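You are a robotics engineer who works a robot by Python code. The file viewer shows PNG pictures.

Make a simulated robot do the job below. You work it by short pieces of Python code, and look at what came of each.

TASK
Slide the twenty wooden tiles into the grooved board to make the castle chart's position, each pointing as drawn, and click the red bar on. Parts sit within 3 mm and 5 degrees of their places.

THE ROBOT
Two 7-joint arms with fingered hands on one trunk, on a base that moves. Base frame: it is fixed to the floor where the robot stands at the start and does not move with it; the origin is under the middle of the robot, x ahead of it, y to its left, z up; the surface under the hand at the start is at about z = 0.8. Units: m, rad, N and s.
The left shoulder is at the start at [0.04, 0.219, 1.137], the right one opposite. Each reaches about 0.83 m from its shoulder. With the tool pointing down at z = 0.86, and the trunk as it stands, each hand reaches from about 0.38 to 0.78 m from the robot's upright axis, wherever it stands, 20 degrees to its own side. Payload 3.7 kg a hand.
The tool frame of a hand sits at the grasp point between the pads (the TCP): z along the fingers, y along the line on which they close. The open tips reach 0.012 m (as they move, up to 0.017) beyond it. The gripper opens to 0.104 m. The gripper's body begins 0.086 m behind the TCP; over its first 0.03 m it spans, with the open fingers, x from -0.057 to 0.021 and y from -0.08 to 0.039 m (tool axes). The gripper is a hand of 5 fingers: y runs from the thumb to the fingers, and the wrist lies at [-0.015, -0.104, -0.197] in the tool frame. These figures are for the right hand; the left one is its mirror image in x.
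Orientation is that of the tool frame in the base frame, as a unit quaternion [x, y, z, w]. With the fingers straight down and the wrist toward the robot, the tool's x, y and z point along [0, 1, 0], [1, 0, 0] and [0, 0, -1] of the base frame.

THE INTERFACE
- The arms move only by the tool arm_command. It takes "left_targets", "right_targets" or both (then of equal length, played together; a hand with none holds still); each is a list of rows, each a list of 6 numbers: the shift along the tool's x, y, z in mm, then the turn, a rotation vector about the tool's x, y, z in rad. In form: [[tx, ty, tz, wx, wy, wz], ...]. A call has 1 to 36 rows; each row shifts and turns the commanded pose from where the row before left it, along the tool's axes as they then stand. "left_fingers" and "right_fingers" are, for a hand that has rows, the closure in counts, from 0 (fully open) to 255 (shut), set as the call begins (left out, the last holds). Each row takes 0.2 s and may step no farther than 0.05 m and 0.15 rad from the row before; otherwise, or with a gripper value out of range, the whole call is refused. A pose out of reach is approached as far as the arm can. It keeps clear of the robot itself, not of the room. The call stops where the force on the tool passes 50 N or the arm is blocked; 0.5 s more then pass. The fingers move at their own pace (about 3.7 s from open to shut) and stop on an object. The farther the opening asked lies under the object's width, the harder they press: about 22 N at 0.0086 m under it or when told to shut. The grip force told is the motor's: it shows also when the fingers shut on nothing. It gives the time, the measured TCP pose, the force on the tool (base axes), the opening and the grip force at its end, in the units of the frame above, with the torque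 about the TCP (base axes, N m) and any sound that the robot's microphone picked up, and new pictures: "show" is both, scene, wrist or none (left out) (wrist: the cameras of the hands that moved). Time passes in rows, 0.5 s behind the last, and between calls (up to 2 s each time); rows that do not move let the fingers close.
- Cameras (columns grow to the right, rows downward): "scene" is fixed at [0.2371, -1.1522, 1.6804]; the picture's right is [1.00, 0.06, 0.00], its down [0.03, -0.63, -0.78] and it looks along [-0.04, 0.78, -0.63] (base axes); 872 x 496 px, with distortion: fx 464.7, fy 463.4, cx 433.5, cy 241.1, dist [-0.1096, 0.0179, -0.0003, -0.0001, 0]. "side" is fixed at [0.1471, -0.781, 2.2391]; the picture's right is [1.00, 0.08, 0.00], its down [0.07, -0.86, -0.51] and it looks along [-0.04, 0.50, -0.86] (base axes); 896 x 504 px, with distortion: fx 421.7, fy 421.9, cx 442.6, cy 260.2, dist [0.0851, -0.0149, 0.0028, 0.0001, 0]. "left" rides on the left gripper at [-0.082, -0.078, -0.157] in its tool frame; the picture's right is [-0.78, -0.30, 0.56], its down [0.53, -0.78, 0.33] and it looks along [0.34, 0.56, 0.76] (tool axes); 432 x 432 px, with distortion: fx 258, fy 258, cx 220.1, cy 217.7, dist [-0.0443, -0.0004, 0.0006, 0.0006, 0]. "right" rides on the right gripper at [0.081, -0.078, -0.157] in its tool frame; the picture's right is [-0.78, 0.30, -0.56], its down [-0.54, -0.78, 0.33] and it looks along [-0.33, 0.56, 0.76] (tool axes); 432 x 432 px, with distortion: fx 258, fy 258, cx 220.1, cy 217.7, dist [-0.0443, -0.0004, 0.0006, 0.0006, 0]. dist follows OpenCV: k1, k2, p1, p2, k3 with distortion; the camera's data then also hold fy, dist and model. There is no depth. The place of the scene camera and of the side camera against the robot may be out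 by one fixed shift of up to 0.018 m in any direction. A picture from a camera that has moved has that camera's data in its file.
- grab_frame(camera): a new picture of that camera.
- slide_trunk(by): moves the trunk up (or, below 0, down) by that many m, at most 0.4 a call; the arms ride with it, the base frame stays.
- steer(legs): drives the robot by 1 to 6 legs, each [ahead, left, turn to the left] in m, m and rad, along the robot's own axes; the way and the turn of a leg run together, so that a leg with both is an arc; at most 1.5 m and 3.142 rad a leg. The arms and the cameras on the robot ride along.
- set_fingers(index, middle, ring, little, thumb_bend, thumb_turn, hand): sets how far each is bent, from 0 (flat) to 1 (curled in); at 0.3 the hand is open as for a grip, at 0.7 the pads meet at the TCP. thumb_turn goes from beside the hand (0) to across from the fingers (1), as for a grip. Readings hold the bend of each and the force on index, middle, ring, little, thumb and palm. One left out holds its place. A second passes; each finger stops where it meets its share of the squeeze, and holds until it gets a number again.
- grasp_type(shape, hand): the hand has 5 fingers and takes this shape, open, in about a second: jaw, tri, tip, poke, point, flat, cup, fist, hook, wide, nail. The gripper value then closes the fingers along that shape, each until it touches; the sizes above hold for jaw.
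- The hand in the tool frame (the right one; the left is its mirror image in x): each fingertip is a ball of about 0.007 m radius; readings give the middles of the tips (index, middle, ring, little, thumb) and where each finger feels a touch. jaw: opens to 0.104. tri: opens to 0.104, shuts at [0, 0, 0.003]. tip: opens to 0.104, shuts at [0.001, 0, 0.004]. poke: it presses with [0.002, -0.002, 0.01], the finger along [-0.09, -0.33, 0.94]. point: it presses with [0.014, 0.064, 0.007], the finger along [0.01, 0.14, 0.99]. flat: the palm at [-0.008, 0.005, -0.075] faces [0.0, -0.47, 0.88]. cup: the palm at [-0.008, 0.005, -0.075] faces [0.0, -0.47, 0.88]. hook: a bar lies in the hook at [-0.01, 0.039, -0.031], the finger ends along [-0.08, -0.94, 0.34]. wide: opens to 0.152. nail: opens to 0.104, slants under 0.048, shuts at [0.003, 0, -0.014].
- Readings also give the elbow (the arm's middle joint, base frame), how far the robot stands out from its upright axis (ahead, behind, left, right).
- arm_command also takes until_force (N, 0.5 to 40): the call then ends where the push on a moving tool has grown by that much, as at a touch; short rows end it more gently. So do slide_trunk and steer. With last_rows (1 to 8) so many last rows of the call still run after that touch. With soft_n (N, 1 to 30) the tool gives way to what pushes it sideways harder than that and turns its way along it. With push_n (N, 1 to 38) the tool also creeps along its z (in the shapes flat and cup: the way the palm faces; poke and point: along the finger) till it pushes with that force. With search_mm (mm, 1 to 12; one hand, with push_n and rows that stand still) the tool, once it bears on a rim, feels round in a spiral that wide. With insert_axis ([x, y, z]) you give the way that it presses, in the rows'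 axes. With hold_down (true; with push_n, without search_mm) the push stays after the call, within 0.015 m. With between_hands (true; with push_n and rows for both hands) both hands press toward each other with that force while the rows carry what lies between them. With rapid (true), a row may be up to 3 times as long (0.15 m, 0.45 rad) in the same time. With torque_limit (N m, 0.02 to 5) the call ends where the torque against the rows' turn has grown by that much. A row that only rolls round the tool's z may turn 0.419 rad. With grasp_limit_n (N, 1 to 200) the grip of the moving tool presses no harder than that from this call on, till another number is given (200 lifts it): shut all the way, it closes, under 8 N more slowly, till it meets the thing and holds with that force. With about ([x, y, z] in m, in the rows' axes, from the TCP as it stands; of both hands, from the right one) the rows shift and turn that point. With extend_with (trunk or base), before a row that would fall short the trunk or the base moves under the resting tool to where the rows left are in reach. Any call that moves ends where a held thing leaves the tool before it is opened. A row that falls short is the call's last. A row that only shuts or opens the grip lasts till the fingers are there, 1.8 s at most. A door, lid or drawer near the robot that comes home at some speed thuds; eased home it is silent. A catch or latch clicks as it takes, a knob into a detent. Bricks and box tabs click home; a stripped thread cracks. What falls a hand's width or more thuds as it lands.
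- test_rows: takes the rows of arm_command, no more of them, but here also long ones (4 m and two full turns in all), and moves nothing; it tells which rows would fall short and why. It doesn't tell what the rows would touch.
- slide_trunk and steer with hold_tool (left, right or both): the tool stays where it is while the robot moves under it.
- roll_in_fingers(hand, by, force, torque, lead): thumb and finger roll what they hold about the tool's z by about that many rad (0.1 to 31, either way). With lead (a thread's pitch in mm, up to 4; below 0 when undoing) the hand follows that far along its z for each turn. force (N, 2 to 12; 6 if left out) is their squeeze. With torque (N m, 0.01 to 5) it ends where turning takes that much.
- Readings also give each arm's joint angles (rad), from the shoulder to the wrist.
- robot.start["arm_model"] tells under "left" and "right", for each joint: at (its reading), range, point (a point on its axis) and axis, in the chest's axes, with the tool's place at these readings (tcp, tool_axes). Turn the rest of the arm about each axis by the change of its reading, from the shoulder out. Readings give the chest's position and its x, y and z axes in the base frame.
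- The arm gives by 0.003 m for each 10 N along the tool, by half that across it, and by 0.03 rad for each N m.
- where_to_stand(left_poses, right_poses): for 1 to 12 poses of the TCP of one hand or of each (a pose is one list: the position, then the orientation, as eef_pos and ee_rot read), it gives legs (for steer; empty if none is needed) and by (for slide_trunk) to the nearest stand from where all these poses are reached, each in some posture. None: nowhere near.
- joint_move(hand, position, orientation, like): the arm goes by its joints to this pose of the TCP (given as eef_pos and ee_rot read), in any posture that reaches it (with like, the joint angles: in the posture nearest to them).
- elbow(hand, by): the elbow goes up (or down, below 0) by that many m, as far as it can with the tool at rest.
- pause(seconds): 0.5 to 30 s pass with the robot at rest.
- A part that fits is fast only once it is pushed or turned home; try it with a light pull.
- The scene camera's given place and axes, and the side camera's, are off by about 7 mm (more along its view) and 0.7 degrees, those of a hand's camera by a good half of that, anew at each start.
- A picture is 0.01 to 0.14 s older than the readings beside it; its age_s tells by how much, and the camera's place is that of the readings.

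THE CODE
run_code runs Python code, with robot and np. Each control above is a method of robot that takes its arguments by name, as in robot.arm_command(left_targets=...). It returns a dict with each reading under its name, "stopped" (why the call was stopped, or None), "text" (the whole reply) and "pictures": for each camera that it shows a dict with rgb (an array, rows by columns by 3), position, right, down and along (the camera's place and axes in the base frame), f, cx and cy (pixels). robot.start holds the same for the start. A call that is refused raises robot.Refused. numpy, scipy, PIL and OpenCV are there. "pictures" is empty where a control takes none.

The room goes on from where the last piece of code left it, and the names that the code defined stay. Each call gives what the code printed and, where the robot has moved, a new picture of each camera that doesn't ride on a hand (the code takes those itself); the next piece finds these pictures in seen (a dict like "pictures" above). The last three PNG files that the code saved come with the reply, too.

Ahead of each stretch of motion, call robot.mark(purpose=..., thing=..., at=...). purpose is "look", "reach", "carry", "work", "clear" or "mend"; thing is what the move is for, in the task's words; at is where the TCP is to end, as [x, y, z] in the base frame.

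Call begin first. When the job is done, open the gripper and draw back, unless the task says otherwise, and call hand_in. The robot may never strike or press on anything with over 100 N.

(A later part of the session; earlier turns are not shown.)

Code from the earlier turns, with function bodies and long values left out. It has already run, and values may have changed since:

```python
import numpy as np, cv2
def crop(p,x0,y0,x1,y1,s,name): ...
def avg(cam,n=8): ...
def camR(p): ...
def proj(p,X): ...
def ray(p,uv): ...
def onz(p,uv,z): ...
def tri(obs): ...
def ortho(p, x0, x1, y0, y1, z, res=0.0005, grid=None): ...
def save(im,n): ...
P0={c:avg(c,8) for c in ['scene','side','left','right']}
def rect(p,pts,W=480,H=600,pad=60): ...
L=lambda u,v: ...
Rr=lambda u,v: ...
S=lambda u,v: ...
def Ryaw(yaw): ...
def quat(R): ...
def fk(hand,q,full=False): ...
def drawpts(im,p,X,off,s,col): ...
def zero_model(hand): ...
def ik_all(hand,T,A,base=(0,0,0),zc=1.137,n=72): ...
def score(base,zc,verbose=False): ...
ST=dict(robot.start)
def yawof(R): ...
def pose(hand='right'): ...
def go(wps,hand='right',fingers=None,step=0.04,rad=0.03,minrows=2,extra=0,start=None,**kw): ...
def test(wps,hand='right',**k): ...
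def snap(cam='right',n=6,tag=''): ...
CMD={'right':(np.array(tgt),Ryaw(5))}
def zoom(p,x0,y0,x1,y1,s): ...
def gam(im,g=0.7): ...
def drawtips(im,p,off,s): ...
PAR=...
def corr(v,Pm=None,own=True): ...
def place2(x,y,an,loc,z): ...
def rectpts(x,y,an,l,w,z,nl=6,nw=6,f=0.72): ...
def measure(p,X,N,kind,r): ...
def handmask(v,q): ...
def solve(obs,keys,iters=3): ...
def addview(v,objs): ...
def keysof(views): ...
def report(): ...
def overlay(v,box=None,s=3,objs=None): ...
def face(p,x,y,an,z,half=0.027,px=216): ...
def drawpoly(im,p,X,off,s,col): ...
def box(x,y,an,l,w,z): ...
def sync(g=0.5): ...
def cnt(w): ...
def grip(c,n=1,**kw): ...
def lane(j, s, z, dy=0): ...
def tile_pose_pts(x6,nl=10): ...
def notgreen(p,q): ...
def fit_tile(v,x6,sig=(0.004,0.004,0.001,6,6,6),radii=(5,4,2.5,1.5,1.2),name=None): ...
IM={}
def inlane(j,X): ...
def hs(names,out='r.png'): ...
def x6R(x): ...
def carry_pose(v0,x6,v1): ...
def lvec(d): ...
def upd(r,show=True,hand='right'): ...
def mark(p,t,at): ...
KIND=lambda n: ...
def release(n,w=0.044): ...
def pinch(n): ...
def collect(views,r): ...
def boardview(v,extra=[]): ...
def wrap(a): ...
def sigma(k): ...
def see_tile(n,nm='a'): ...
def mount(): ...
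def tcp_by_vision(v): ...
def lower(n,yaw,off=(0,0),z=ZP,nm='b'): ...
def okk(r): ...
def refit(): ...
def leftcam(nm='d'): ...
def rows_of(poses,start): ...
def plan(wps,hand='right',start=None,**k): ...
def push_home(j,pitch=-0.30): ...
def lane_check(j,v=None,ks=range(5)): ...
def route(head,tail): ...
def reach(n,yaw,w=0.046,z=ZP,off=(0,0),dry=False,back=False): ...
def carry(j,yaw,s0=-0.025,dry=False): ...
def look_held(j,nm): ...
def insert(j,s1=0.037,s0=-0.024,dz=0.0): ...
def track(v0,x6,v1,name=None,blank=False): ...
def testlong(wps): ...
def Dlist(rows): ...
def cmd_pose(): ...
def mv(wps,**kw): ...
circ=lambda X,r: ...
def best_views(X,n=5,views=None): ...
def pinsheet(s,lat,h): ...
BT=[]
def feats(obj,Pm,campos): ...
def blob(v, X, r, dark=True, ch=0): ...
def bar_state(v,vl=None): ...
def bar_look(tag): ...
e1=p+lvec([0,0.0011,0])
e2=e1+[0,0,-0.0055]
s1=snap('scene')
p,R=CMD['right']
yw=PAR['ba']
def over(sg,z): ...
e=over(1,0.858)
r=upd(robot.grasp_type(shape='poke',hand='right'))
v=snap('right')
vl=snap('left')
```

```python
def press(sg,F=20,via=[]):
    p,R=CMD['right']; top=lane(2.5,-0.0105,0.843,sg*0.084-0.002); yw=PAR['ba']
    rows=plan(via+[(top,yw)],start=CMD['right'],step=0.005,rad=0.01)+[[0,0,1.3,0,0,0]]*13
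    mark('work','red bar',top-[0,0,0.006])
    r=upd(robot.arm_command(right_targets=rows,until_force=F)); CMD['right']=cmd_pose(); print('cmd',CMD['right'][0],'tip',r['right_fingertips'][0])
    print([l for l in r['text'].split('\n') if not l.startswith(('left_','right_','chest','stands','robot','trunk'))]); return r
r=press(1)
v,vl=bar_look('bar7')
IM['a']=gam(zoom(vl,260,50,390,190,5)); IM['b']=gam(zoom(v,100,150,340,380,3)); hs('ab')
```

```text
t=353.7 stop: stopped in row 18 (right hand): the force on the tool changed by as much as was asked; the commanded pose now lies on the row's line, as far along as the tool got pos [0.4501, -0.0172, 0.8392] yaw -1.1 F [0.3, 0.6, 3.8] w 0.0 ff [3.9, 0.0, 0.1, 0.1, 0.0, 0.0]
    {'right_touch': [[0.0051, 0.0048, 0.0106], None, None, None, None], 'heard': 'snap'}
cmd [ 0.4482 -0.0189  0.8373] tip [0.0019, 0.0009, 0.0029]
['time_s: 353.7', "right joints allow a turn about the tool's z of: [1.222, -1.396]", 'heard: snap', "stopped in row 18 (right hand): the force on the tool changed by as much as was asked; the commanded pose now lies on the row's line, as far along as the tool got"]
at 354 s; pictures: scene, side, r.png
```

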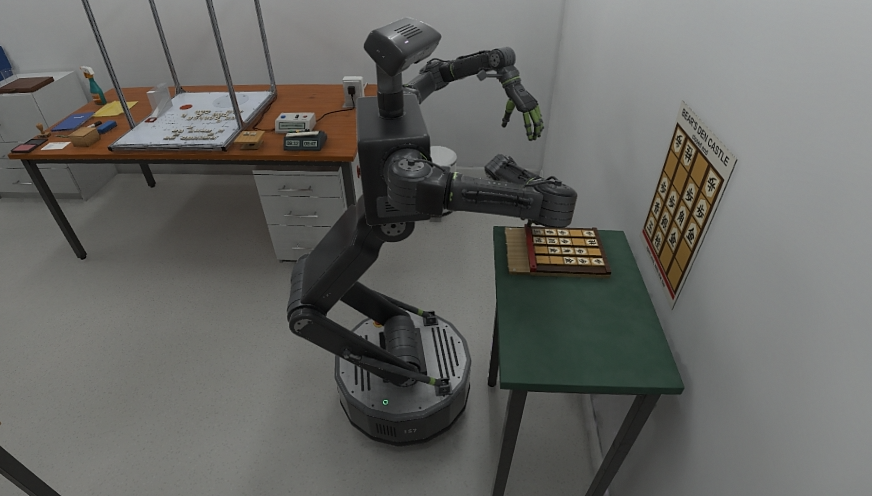

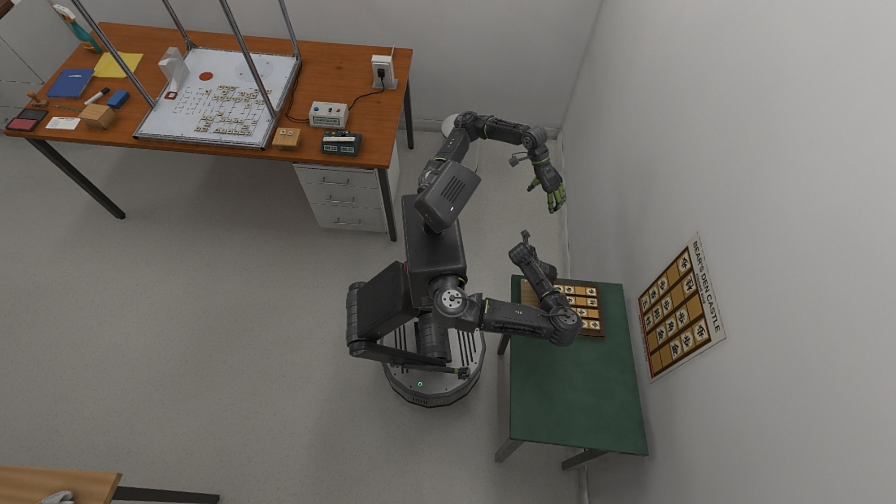

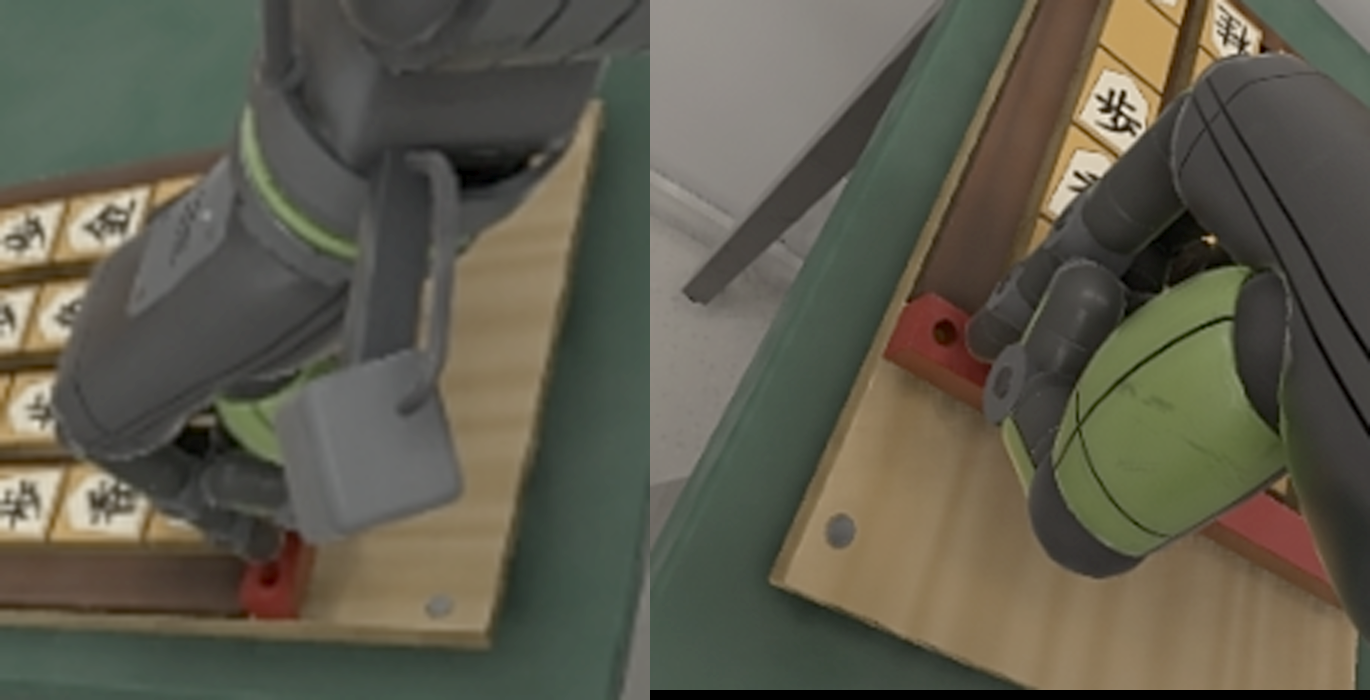

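```python
p,R=CMD['right']; yw=PAR['ba']; top=lane(2.5,-0.0115,0.8435,-0.087)
wps=[([p[0],p[1],0.856],yw),([top[0],top[1],0.856],yw),(top,yw)]
rows=plan(wps,start=CMD['right'],rad=0.03); print(Dlist(rows)[:,3].max()); assert Dlist(rows)[:,3].max()<2.49
mark('reach','red bar',top)
r=mv(wps,rad=0.03)
if okk(r):
    mark('work','red bar',top-[0,0,0.006])
    r=upd(robot.arm_command(right_targets=[[0,0,1.3,0,0,0]]*15,until_force=20)); CMD['right']=cmd_pose(); print('cmd',CMD['right'][0],'tip',r['right_fingertips'][0],r.get('heard'))
v,vl=bar_look('bar8'); s1=snap('scene'); save(gam(zoom(s1,500,220,570,285,12)),'l.png')
IM['a']=gam(zoom(vl,260,50,390,190,5)); IM['b']=gam(zoom(v,0,90,330,380,2)); hs('ab')
```

```text
2.4467216471127777
t=356.1 stop: None pos [0.4443, -0.188, 0.843] yaw -1.0 F [0.3, 0.1, 0.0] w 0.0 ff [0.0, 0.0, 0.1, 0.1, 0.1, 0.1]
    err mm [ 0.6 -0.3 -0.5] deg [-0.16 -0.16  0.11] q [1.541, 0.93, -1.963, 2.452, 0.599, -1.503, 1.887] chest z 1.1318
    tips [[1.9, 0.9, 2.9], [6.2, -2.9, -40.3]]
t=359.2 stop: stopped in row 13 (right hand): the force on the tool changed by as much as was asked; the commanded pose now lies on the row's line, as far along as the tool got pos [0.4465, -0.1863, 0.8383] yaw -1.1 F [-0.5, -0.4, 3.3] w 0.0 ff [3.3, 0.1, 0.0, 0.1, 0.0, 0.0]
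    {'right_touch': [[0.0052, 0.0036, 0.0109], None, None, None, None]}
cmd [ 0.4464 -0.1869  0.8376] tip [0.0018, 0.0003, 0.0039] None
at 359 s; pictures: scene, side, l.png, r.png
```

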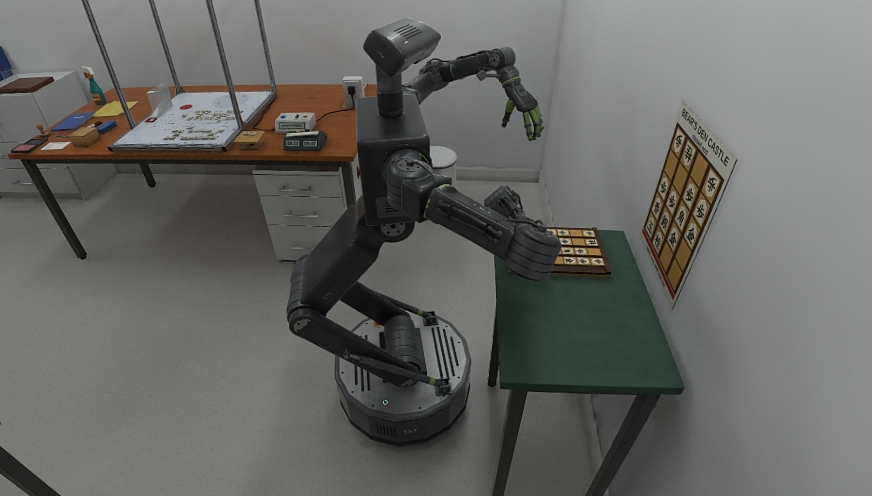

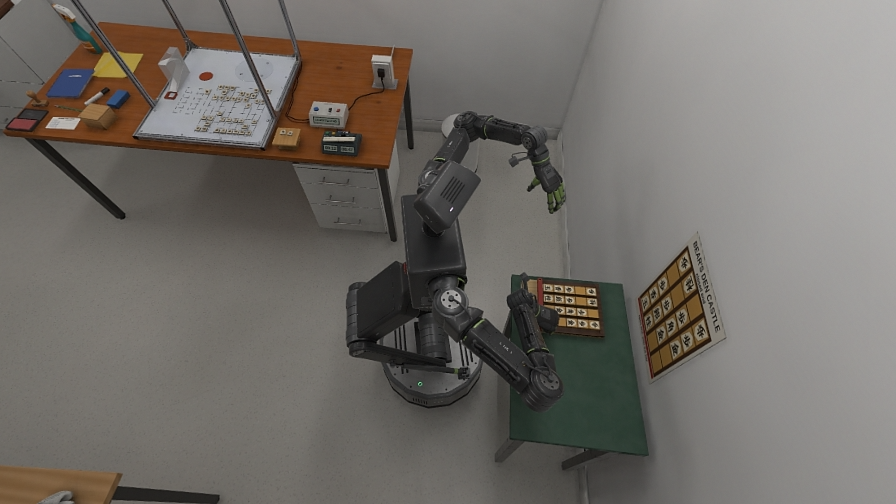

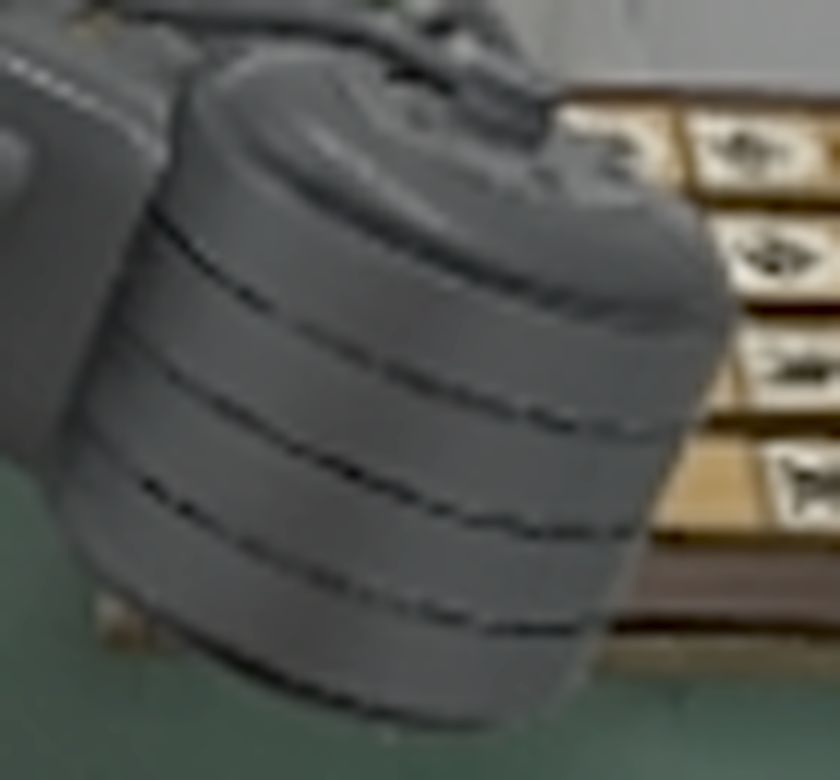

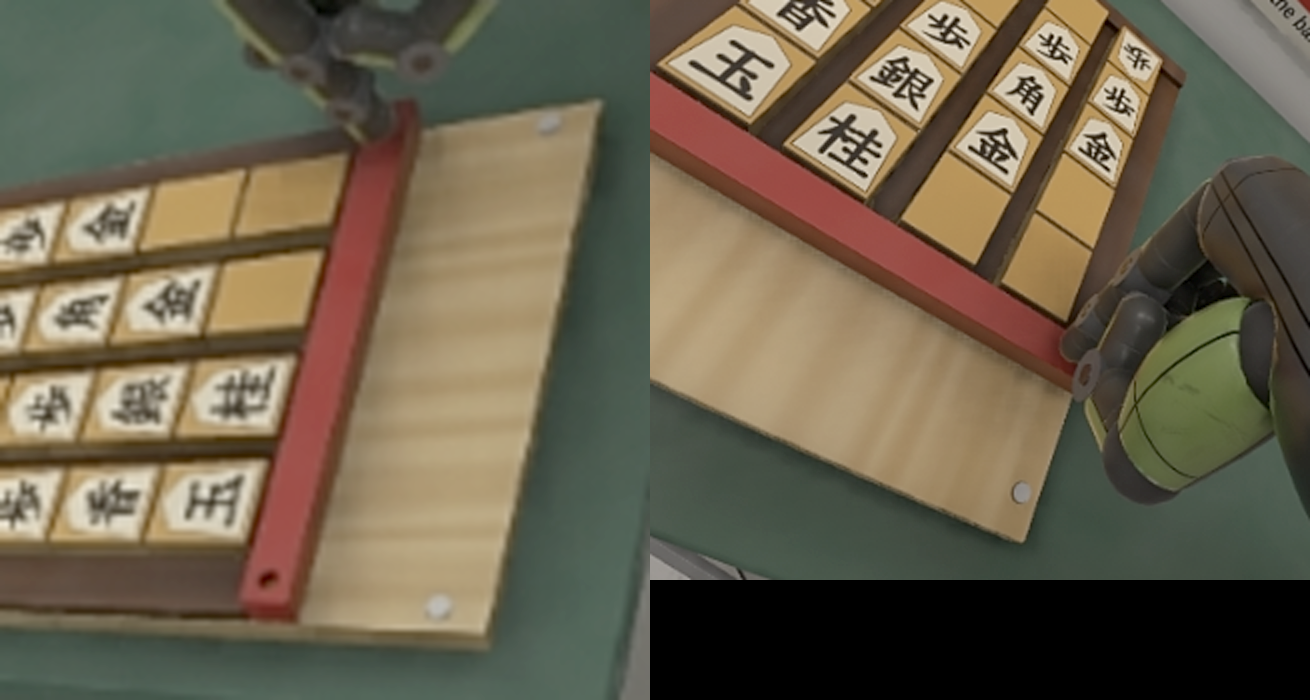

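```python
yw=PAR['ba']; top=lane(2.5,-0.0085,0.852,-0.092)
rows=plan([(top,yw)],start=CMD['right'],step=0.01); print(Dlist(rows)[:,3].max()); assert Dlist(rows)[:,3].max()<2.49
mark('reach','red bar',lane(2.5,-0.0085,0.8316,-0.092))
r=mv([(top,yw)],step=0.01)
r=upd(robot.grasp_type(shape='tip',hand='right'))
err=pose()[0]-CMD['right'][0]; e=lane(2.5,-0.0085,0.845,-0.092)
r=mv([(e,yw)],step=0.01,minrows=10,fingers=cnt(0.028),grasp_limit_n=10)
print(ST['right_bend'],ST['right_fingertips'])
if ST['right_width']<0.036:
    err=pose()[0]-CMD['right'][0]; e=lane(2.5,-0.0085,0.8313,-0.092)-0.5*err
    r=mv([(e,yw)],step=0.003,until_force=2)
v,vl=bar_look('bar9'); print(tcp_by_vision(v))
IM['a']=gam(zoom(vl,280,30,390,130,6)); IM['b']=gam(zoom(v,130,190,290,350,4)); hs('ab')
```

```text
2.4455731449584857
t=360.4 stop: None pos [0.4481, -0.1936, 0.8508] yaw -1.1 F [0.8, 0.2, -0.1] w 0.0 ff [0.0, 0.0, 0.0, 0.0, 0.0, 0.1]
    err mm [ 1.5 -0.9 -1.2] deg [0.08 0.24 0.03] q [1.555, 0.97, -1.937, 2.459, 0.63, -1.491, 1.847] chest z 1.1309
    tips [[1.8, 0.3, 3.9], [6.2, -2.9, -40.3]]
t=361.4 stop: None pos [0.448, -0.1935, 0.8509] yaw -1.0 F [1.2, 0.4, -0.5] w 0.0981 ff [0.0, 0.0, 0.0, 0.1, 0.0, 0.0]
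t=364.8 stop: None pos [0.446, -0.193, 0.8463] yaw -1.1 F [0.5, -1.1, 0.3] w 0.0271 ff [0.0, 0.0, 0.0, 0.0, 0.0, 0.0]
    err mm [-0.6 -0.3  1.3] deg [0.08 0.24 0.03] q [1.536, 0.965, -1.946, 2.452, 0.606, -1.487, 1.855] chest z 1.1309
    tips [[0.0, 20.9, 4.1], [-0.6, -22.1, 2.7]]
[0.59, 0.93, 0.95, 0.96, 0.6, 1.0] [[0.0, 0.0209, 0.0041], [-0.0084, -0.0039, -0.0467], [-0.0256, -0.0075, -0.0542], [-0.037, -0.0084, -0.0619], [-0.0006, -0.0221, 0.0027]]
t=366.8 stop: stopped in row 7 (right hand): the force on the tool changed by as much as was asked; the commanded pose now lies on the row's line, as far along as the tool got pos [0.446, -0.1943, 0.8328] yaw -1.0 F [0.4, 1.0, 0.8] w 0.0271 ff [0.5, 0.1, 0.1, 0.0, 0.1, 0.0]
    {'right_touch': [[0.0031, 0.0231, 0.012], None, None, None, None]}
    tips [[0.0, 20.9, 4.1], [-0.6, -22.1, 2.7]]
[ 0.4461 -0.1937  0.832 ]
at 367 s; pictures: scene, side, r.png
```

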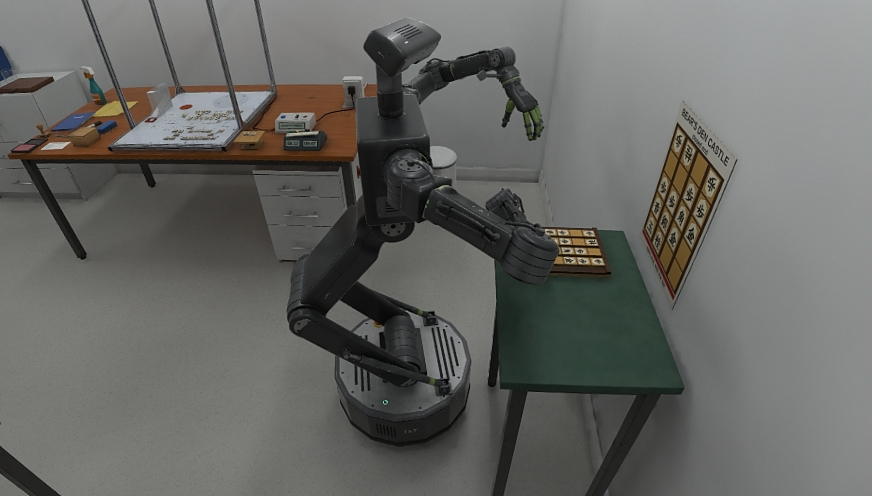

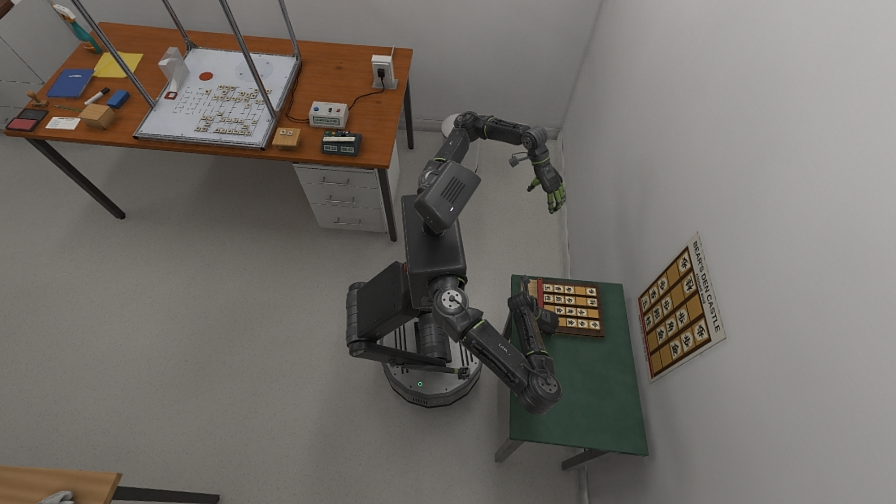

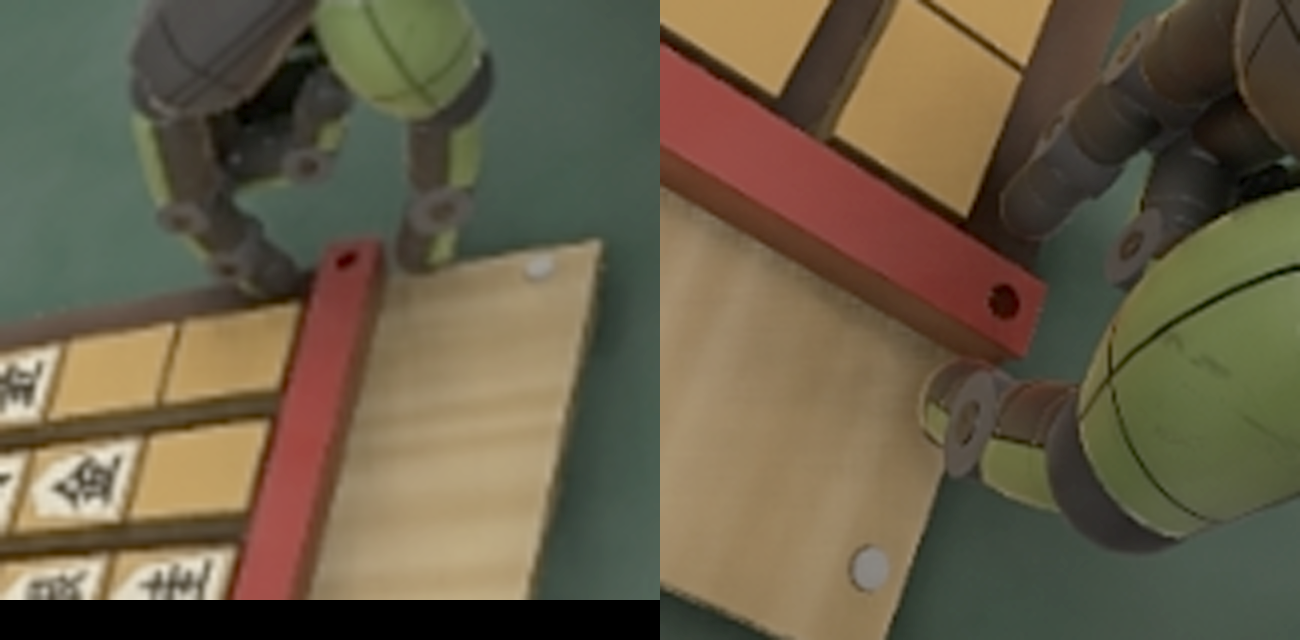

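```python
mark('work','red bar',CMD['right'][0]+[0,0,0.002])
r=grip(255,grasp_limit_n=10); print(r.get('heard'))
def holez(vl): 
    return [np.round(proj(vl,blob(vl,lane(2.5,-0.009,PAR['zf']+0.0163,sg*0.094),0.0033)[0]),2) for sg in (1,-1)]
va,vla=bar_look('pull0')
if ST['right_width']>0.006 and min(ST['right_finger forces'][0],ST['right_finger forces'][4])>4:
    r=upd(robot.arm_command(right_targets=[[0,0,-0.6,0,0,0]]*8,until_force=3+max(0,ST['right_mean force'][2]))); CMD['right']=cmd_pose()
vb,vlb=bar_look('pull1')
for v_,vl_ in((va,vla),(vb,vlb)):
    X0=lane(2.5,-0.009,PAR['zf']+0.016,-0.094); a_=blob(v_,X0,0.0033)[0]; b_=blob(vl_,X0,0.0033)[0]
    X,res=tri([(corr(v_),proj(corr(v_),a_)),(corr(vl_),proj(corr(vl_),b_))]); print('right hole',np.round((inlane(2.5,X)-[-0.009,-0.094,0.016])*1000,1),'flat est',np.round((a_-X0)*1000,1),np.round((b_-X0)*1000,1))
IM['a']=gam(zoom(va,130,190,290,350,4)); IM['b']=gam(zoom(vb,130,190,290,350,4)); hs('ab')
```

```text
t=368.3 stop: None pos [0.4456, -0.1948, 0.8329] yaw -1.0 F [-1.5, -0.2, 0.2] w 0.0116 ff [8.4, 0.0, 0.0, 0.1, 9.2, 0.0]
    {'right_mean force': [-0.27, 0.03, 0.7], 'right_touch': [[0.0012, 0.0083, 0.0044], None, None, None, [0.0, -0.0083, 0.0044]]}
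    tips [[1.1, 12.9, 3.2], [0.0, -13.0, 3.3]]
None
t=369.8 stop: stopped in row 5 (right hand): the force on the tool changed by as much as was asked; the commanded pose now lies on the row's line, as far along as the tool got pos [0.4463, -0.1932, 0.8364] yaw -1.1 F [-1.1, 0.0, 4.2] w 0.0103 ff [9.7, 0.0, 0.0, 0.0, 10.9, 0.0]
    {'right_touch': [[-0.0007, 0.0068, 0.0086], None, None, None, [-0.003, -0.0093, 0.009]]}
right hole [-0.3  0.2  0.3] flat est [-0.3  0.1  0. ] [-0.1 -0.2  0. ]
right hole [-7.1  4.8  3.1] flat est [-5.   3.2  0. ] [-6.4  2.   0. ]
at 370 s; pictures: scene, side, r.png
```

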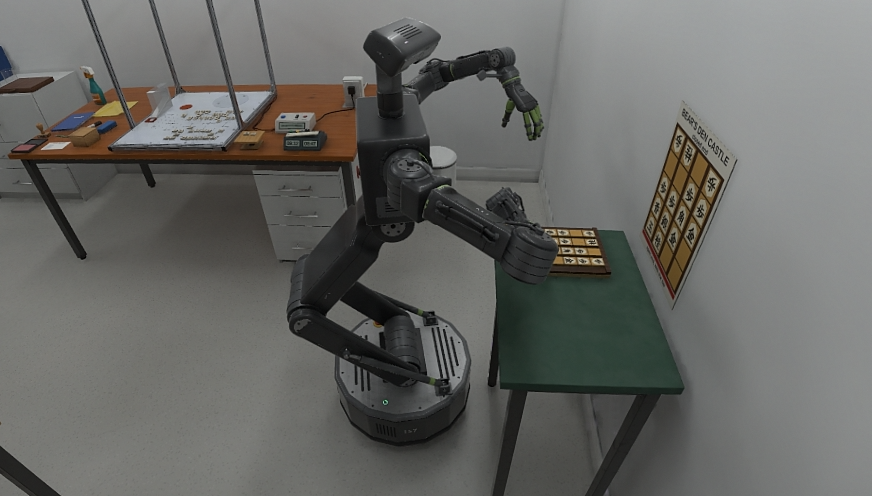

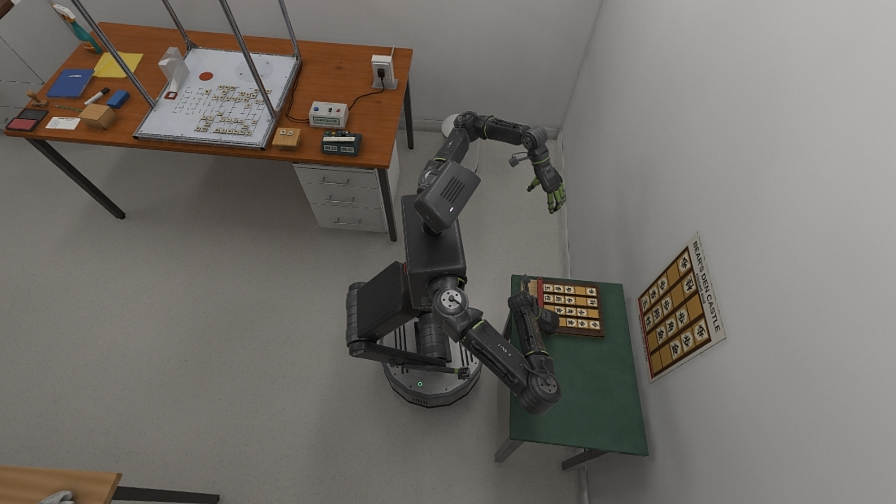

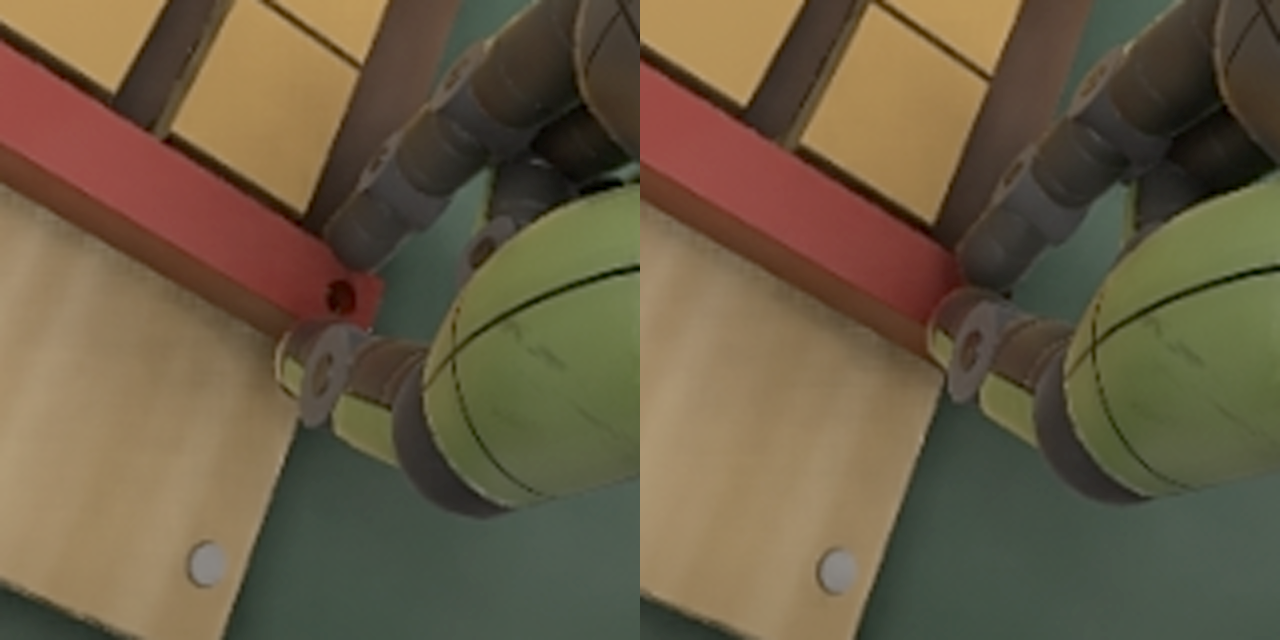

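```python
end=np.array([0.46,-0.31,0.97])
mark('clear','red bar',end)
r=grip(cnt(0.026))
CMD['right']=cmd_pose(); p,R=CMD['right']
wps=[([p[0]+0.002,p[1],0.868],0),(end,40)]
rows=plan(wps,start=CMD['right'],rad=0.04,step=0.03); print(len(rows),Dlist(rows)[:,3].max(),robot.test_rows(right_targets=rows)['text'][:30]); assert Dlist(rows)[:,3].max()<2.495
r=mv(wps,rad=0.04,step=0.03,fingers=0)
v=snap('right',8,tag='final'); vl=snap('left',8,tag='final')
for w in (v,vl):
    addview(w,BT+['apron'])
    for rr in (2.5,1.5): solve(collect([w],rr),['v%d.%d'%(w['id'],k) for k in range(6)],1)
for j in range(1,5): lane_check(j,v)
for sg in (1,-1):
    X0=lane(2.5,-0.009,PAR['zf']+0.016,sg*0.094); a_=blob(v,X0,0.0033)[0]; b_=blob(vl,X0,0.0033)[0]
    X,res=tri([(corr(v),proj(corr(v),a_)),(corr(vl),proj(corr(vl),b_))]); print('hole',sg,np.round((inlane(2.5,X)-[-0.009,sg*0.094,0.016])*1000,1))
s=lambda u,v:(480+u/4-0.375,90+v/4-0.375)
IM['a']=gam(ortho(corr(v),0.42,0.68,-0.22,0.02,0.828,0.00036)); IM['b']=gam(rect(P0['scene'],[s(790,130),s(976,360),s(775,838),s(651,565)])); hs('ab')
```

```text
t=371.5 stop: None pos [0.4461, -0.193, 0.8365] yaw -1.0 F [-0.3, 0.0, 0.0] w 0.0291 ff [0.1, 0.1, 0.0, 0.0, 0.0, 0.0]
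    {'right_mean force': [-0.15, -0.09, 0.34]}
    tips [[0.1, 20.5, 3.9], [-0.2, -21.0, 2.5]]
11 2.494732588450872 every row is in reach
right fi
t=374.8 stop: None pos [0.4589, -0.3105, 0.97] yaw 39.9 F [-0.2, 0.1, -0.2] w 0.0919 ff [0.0, 0.1, 0.0, 0.0, 0.1, 0.0]
    err mm [-1.1 -0.5  0. ] deg [ 0.15  0.06 -0.05] q [1.864, 1.651, -1.709, 2.304, 1.546, -1.065, 0.185] chest z 1.1323
    tips [[0.5, 57.8, 1.6], [0.8, -60.4, 1.0]]
   lane 1 row 1 off mm [ 0.5 -0.1  0. ] yaw 0.1 [10 10 10 10]
   lane 1 row 2 off mm [ 0.6  0.3 -0. ] yaw 0.4 [10 10 10 10]
   lane 1 row 3 off mm [0.6 0.1 0. ] yaw 2.0 [10 10 10 10]
   lane 1 row 4 off mm [0.  0.6 0. ] yaw 0.6 [10 10 10 10]
   lane 1 row 5 off mm [-0.2  0.3  0. ] yaw 0.4 [10 10 10 10]
   lane 2 row 1 off mm [0.3 0.7 0. ] yaw -1.1 [10 10 10 10]
   lane 2 row 2 off mm [0.5 0.2 0. ] yaw 0.1 [10 10 10 10]
   lane 2 row 3 off mm [ 0.4  0.4 -0. ] yaw 1.7 [10 10 10 10]
   lane 2 row 4 off mm [-0.1  0.7  0. ] yaw 0.3 [10 10 10 10]
   lane 2 row 5 off mm [-0.2  0.8  0. ] yaw 1.2 [10 10 10 10]
   lane 3 row 1 off mm [ 0.6 -0.2  0. ] yaw 0.2 [10 10 10 10]
   lane 3 row 2 off mm [ 0.5  0.  -0. ] yaw 0.4 [10  7 10 10]
   lane 3 row 3 off mm [0.6 0.4 0. ] yaw 1.5 [10 10 10 10]
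   lane 3 row 4 off mm [ 0.4  0.2 -0. ] yaw 0.9 [10 10 10 10]
   lane 3 row 5 off mm [0.2 0.5 0. ] yaw -0.1 [10 10 10 10]
   lane 4 row 1 off mm [ 0.6 -0.1  0. ] yaw -0.1 [10 10 10 10]
   lane 4 row 2 off mm [ 0.6 -0.  -0. ] yaw 0.4 [10 10 10 10]
   lane 4 row 3 off mm [0.6 0.5 0. ] yaw 0.6 [10 10  9 10]
   lane 4 row 4 off mm [0.4 0.3 0. ] yaw 1.6 [10 10 10 10]
   lane 4 row 5 off mm [-0.2  0.7 -0. ] yaw 0.7 [10 10 10 10]
hole 1 [-0.8  0.3  0.4]
hole -1 [-0.4 -0.2  0.5]
at 379 s; pictures: scene, side, r.png
```

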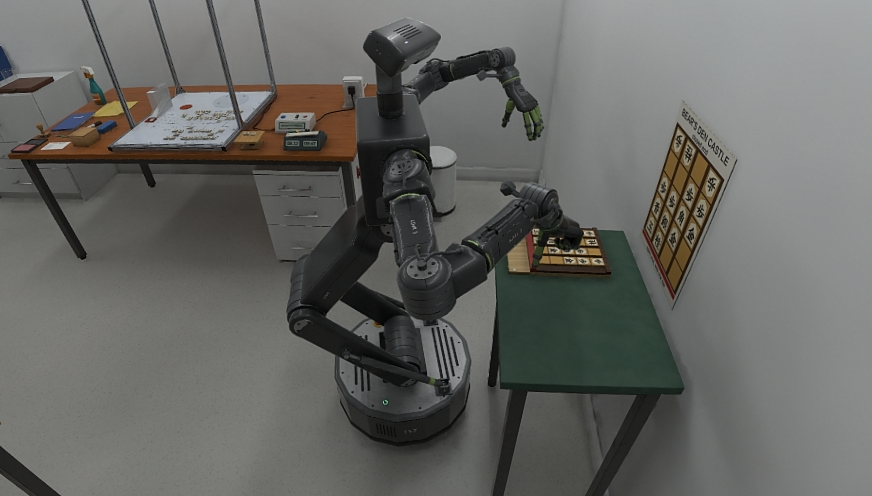

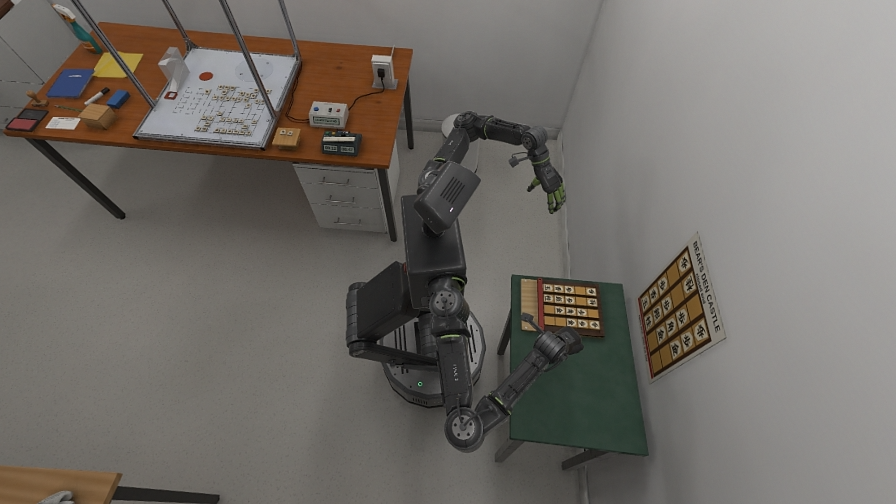

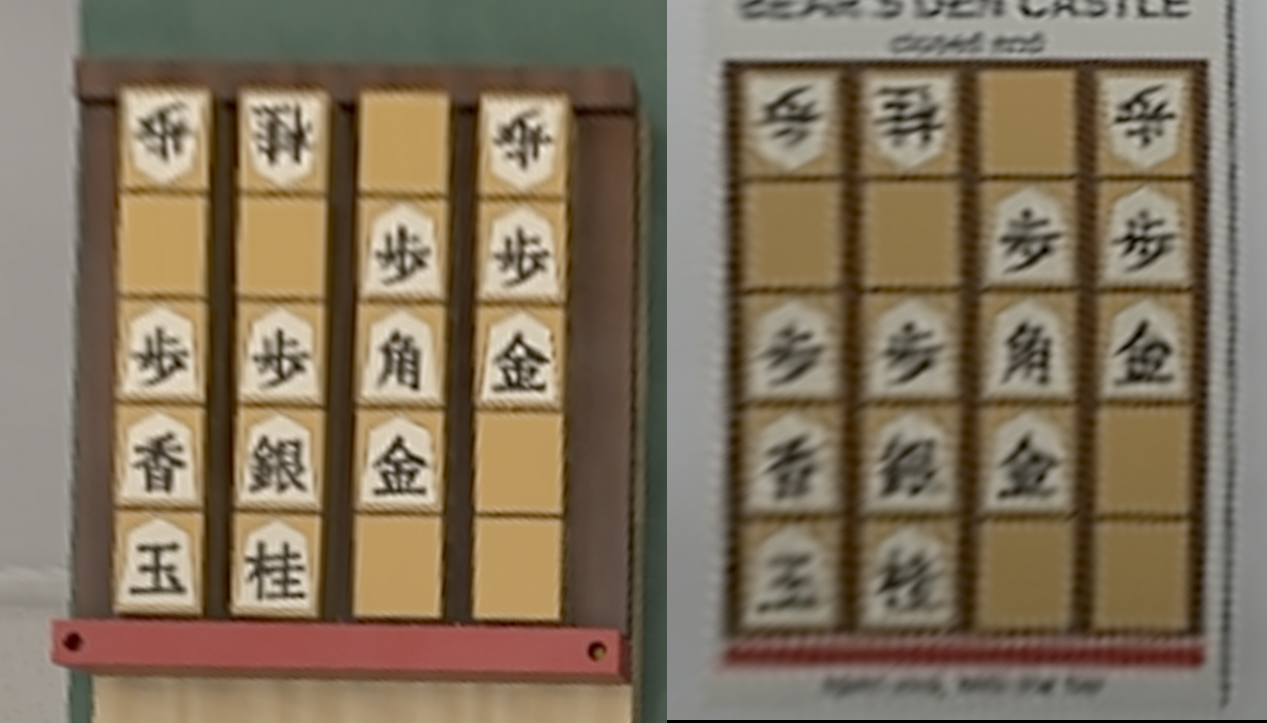

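Request:
hand_in()

```text
Handed in.
```

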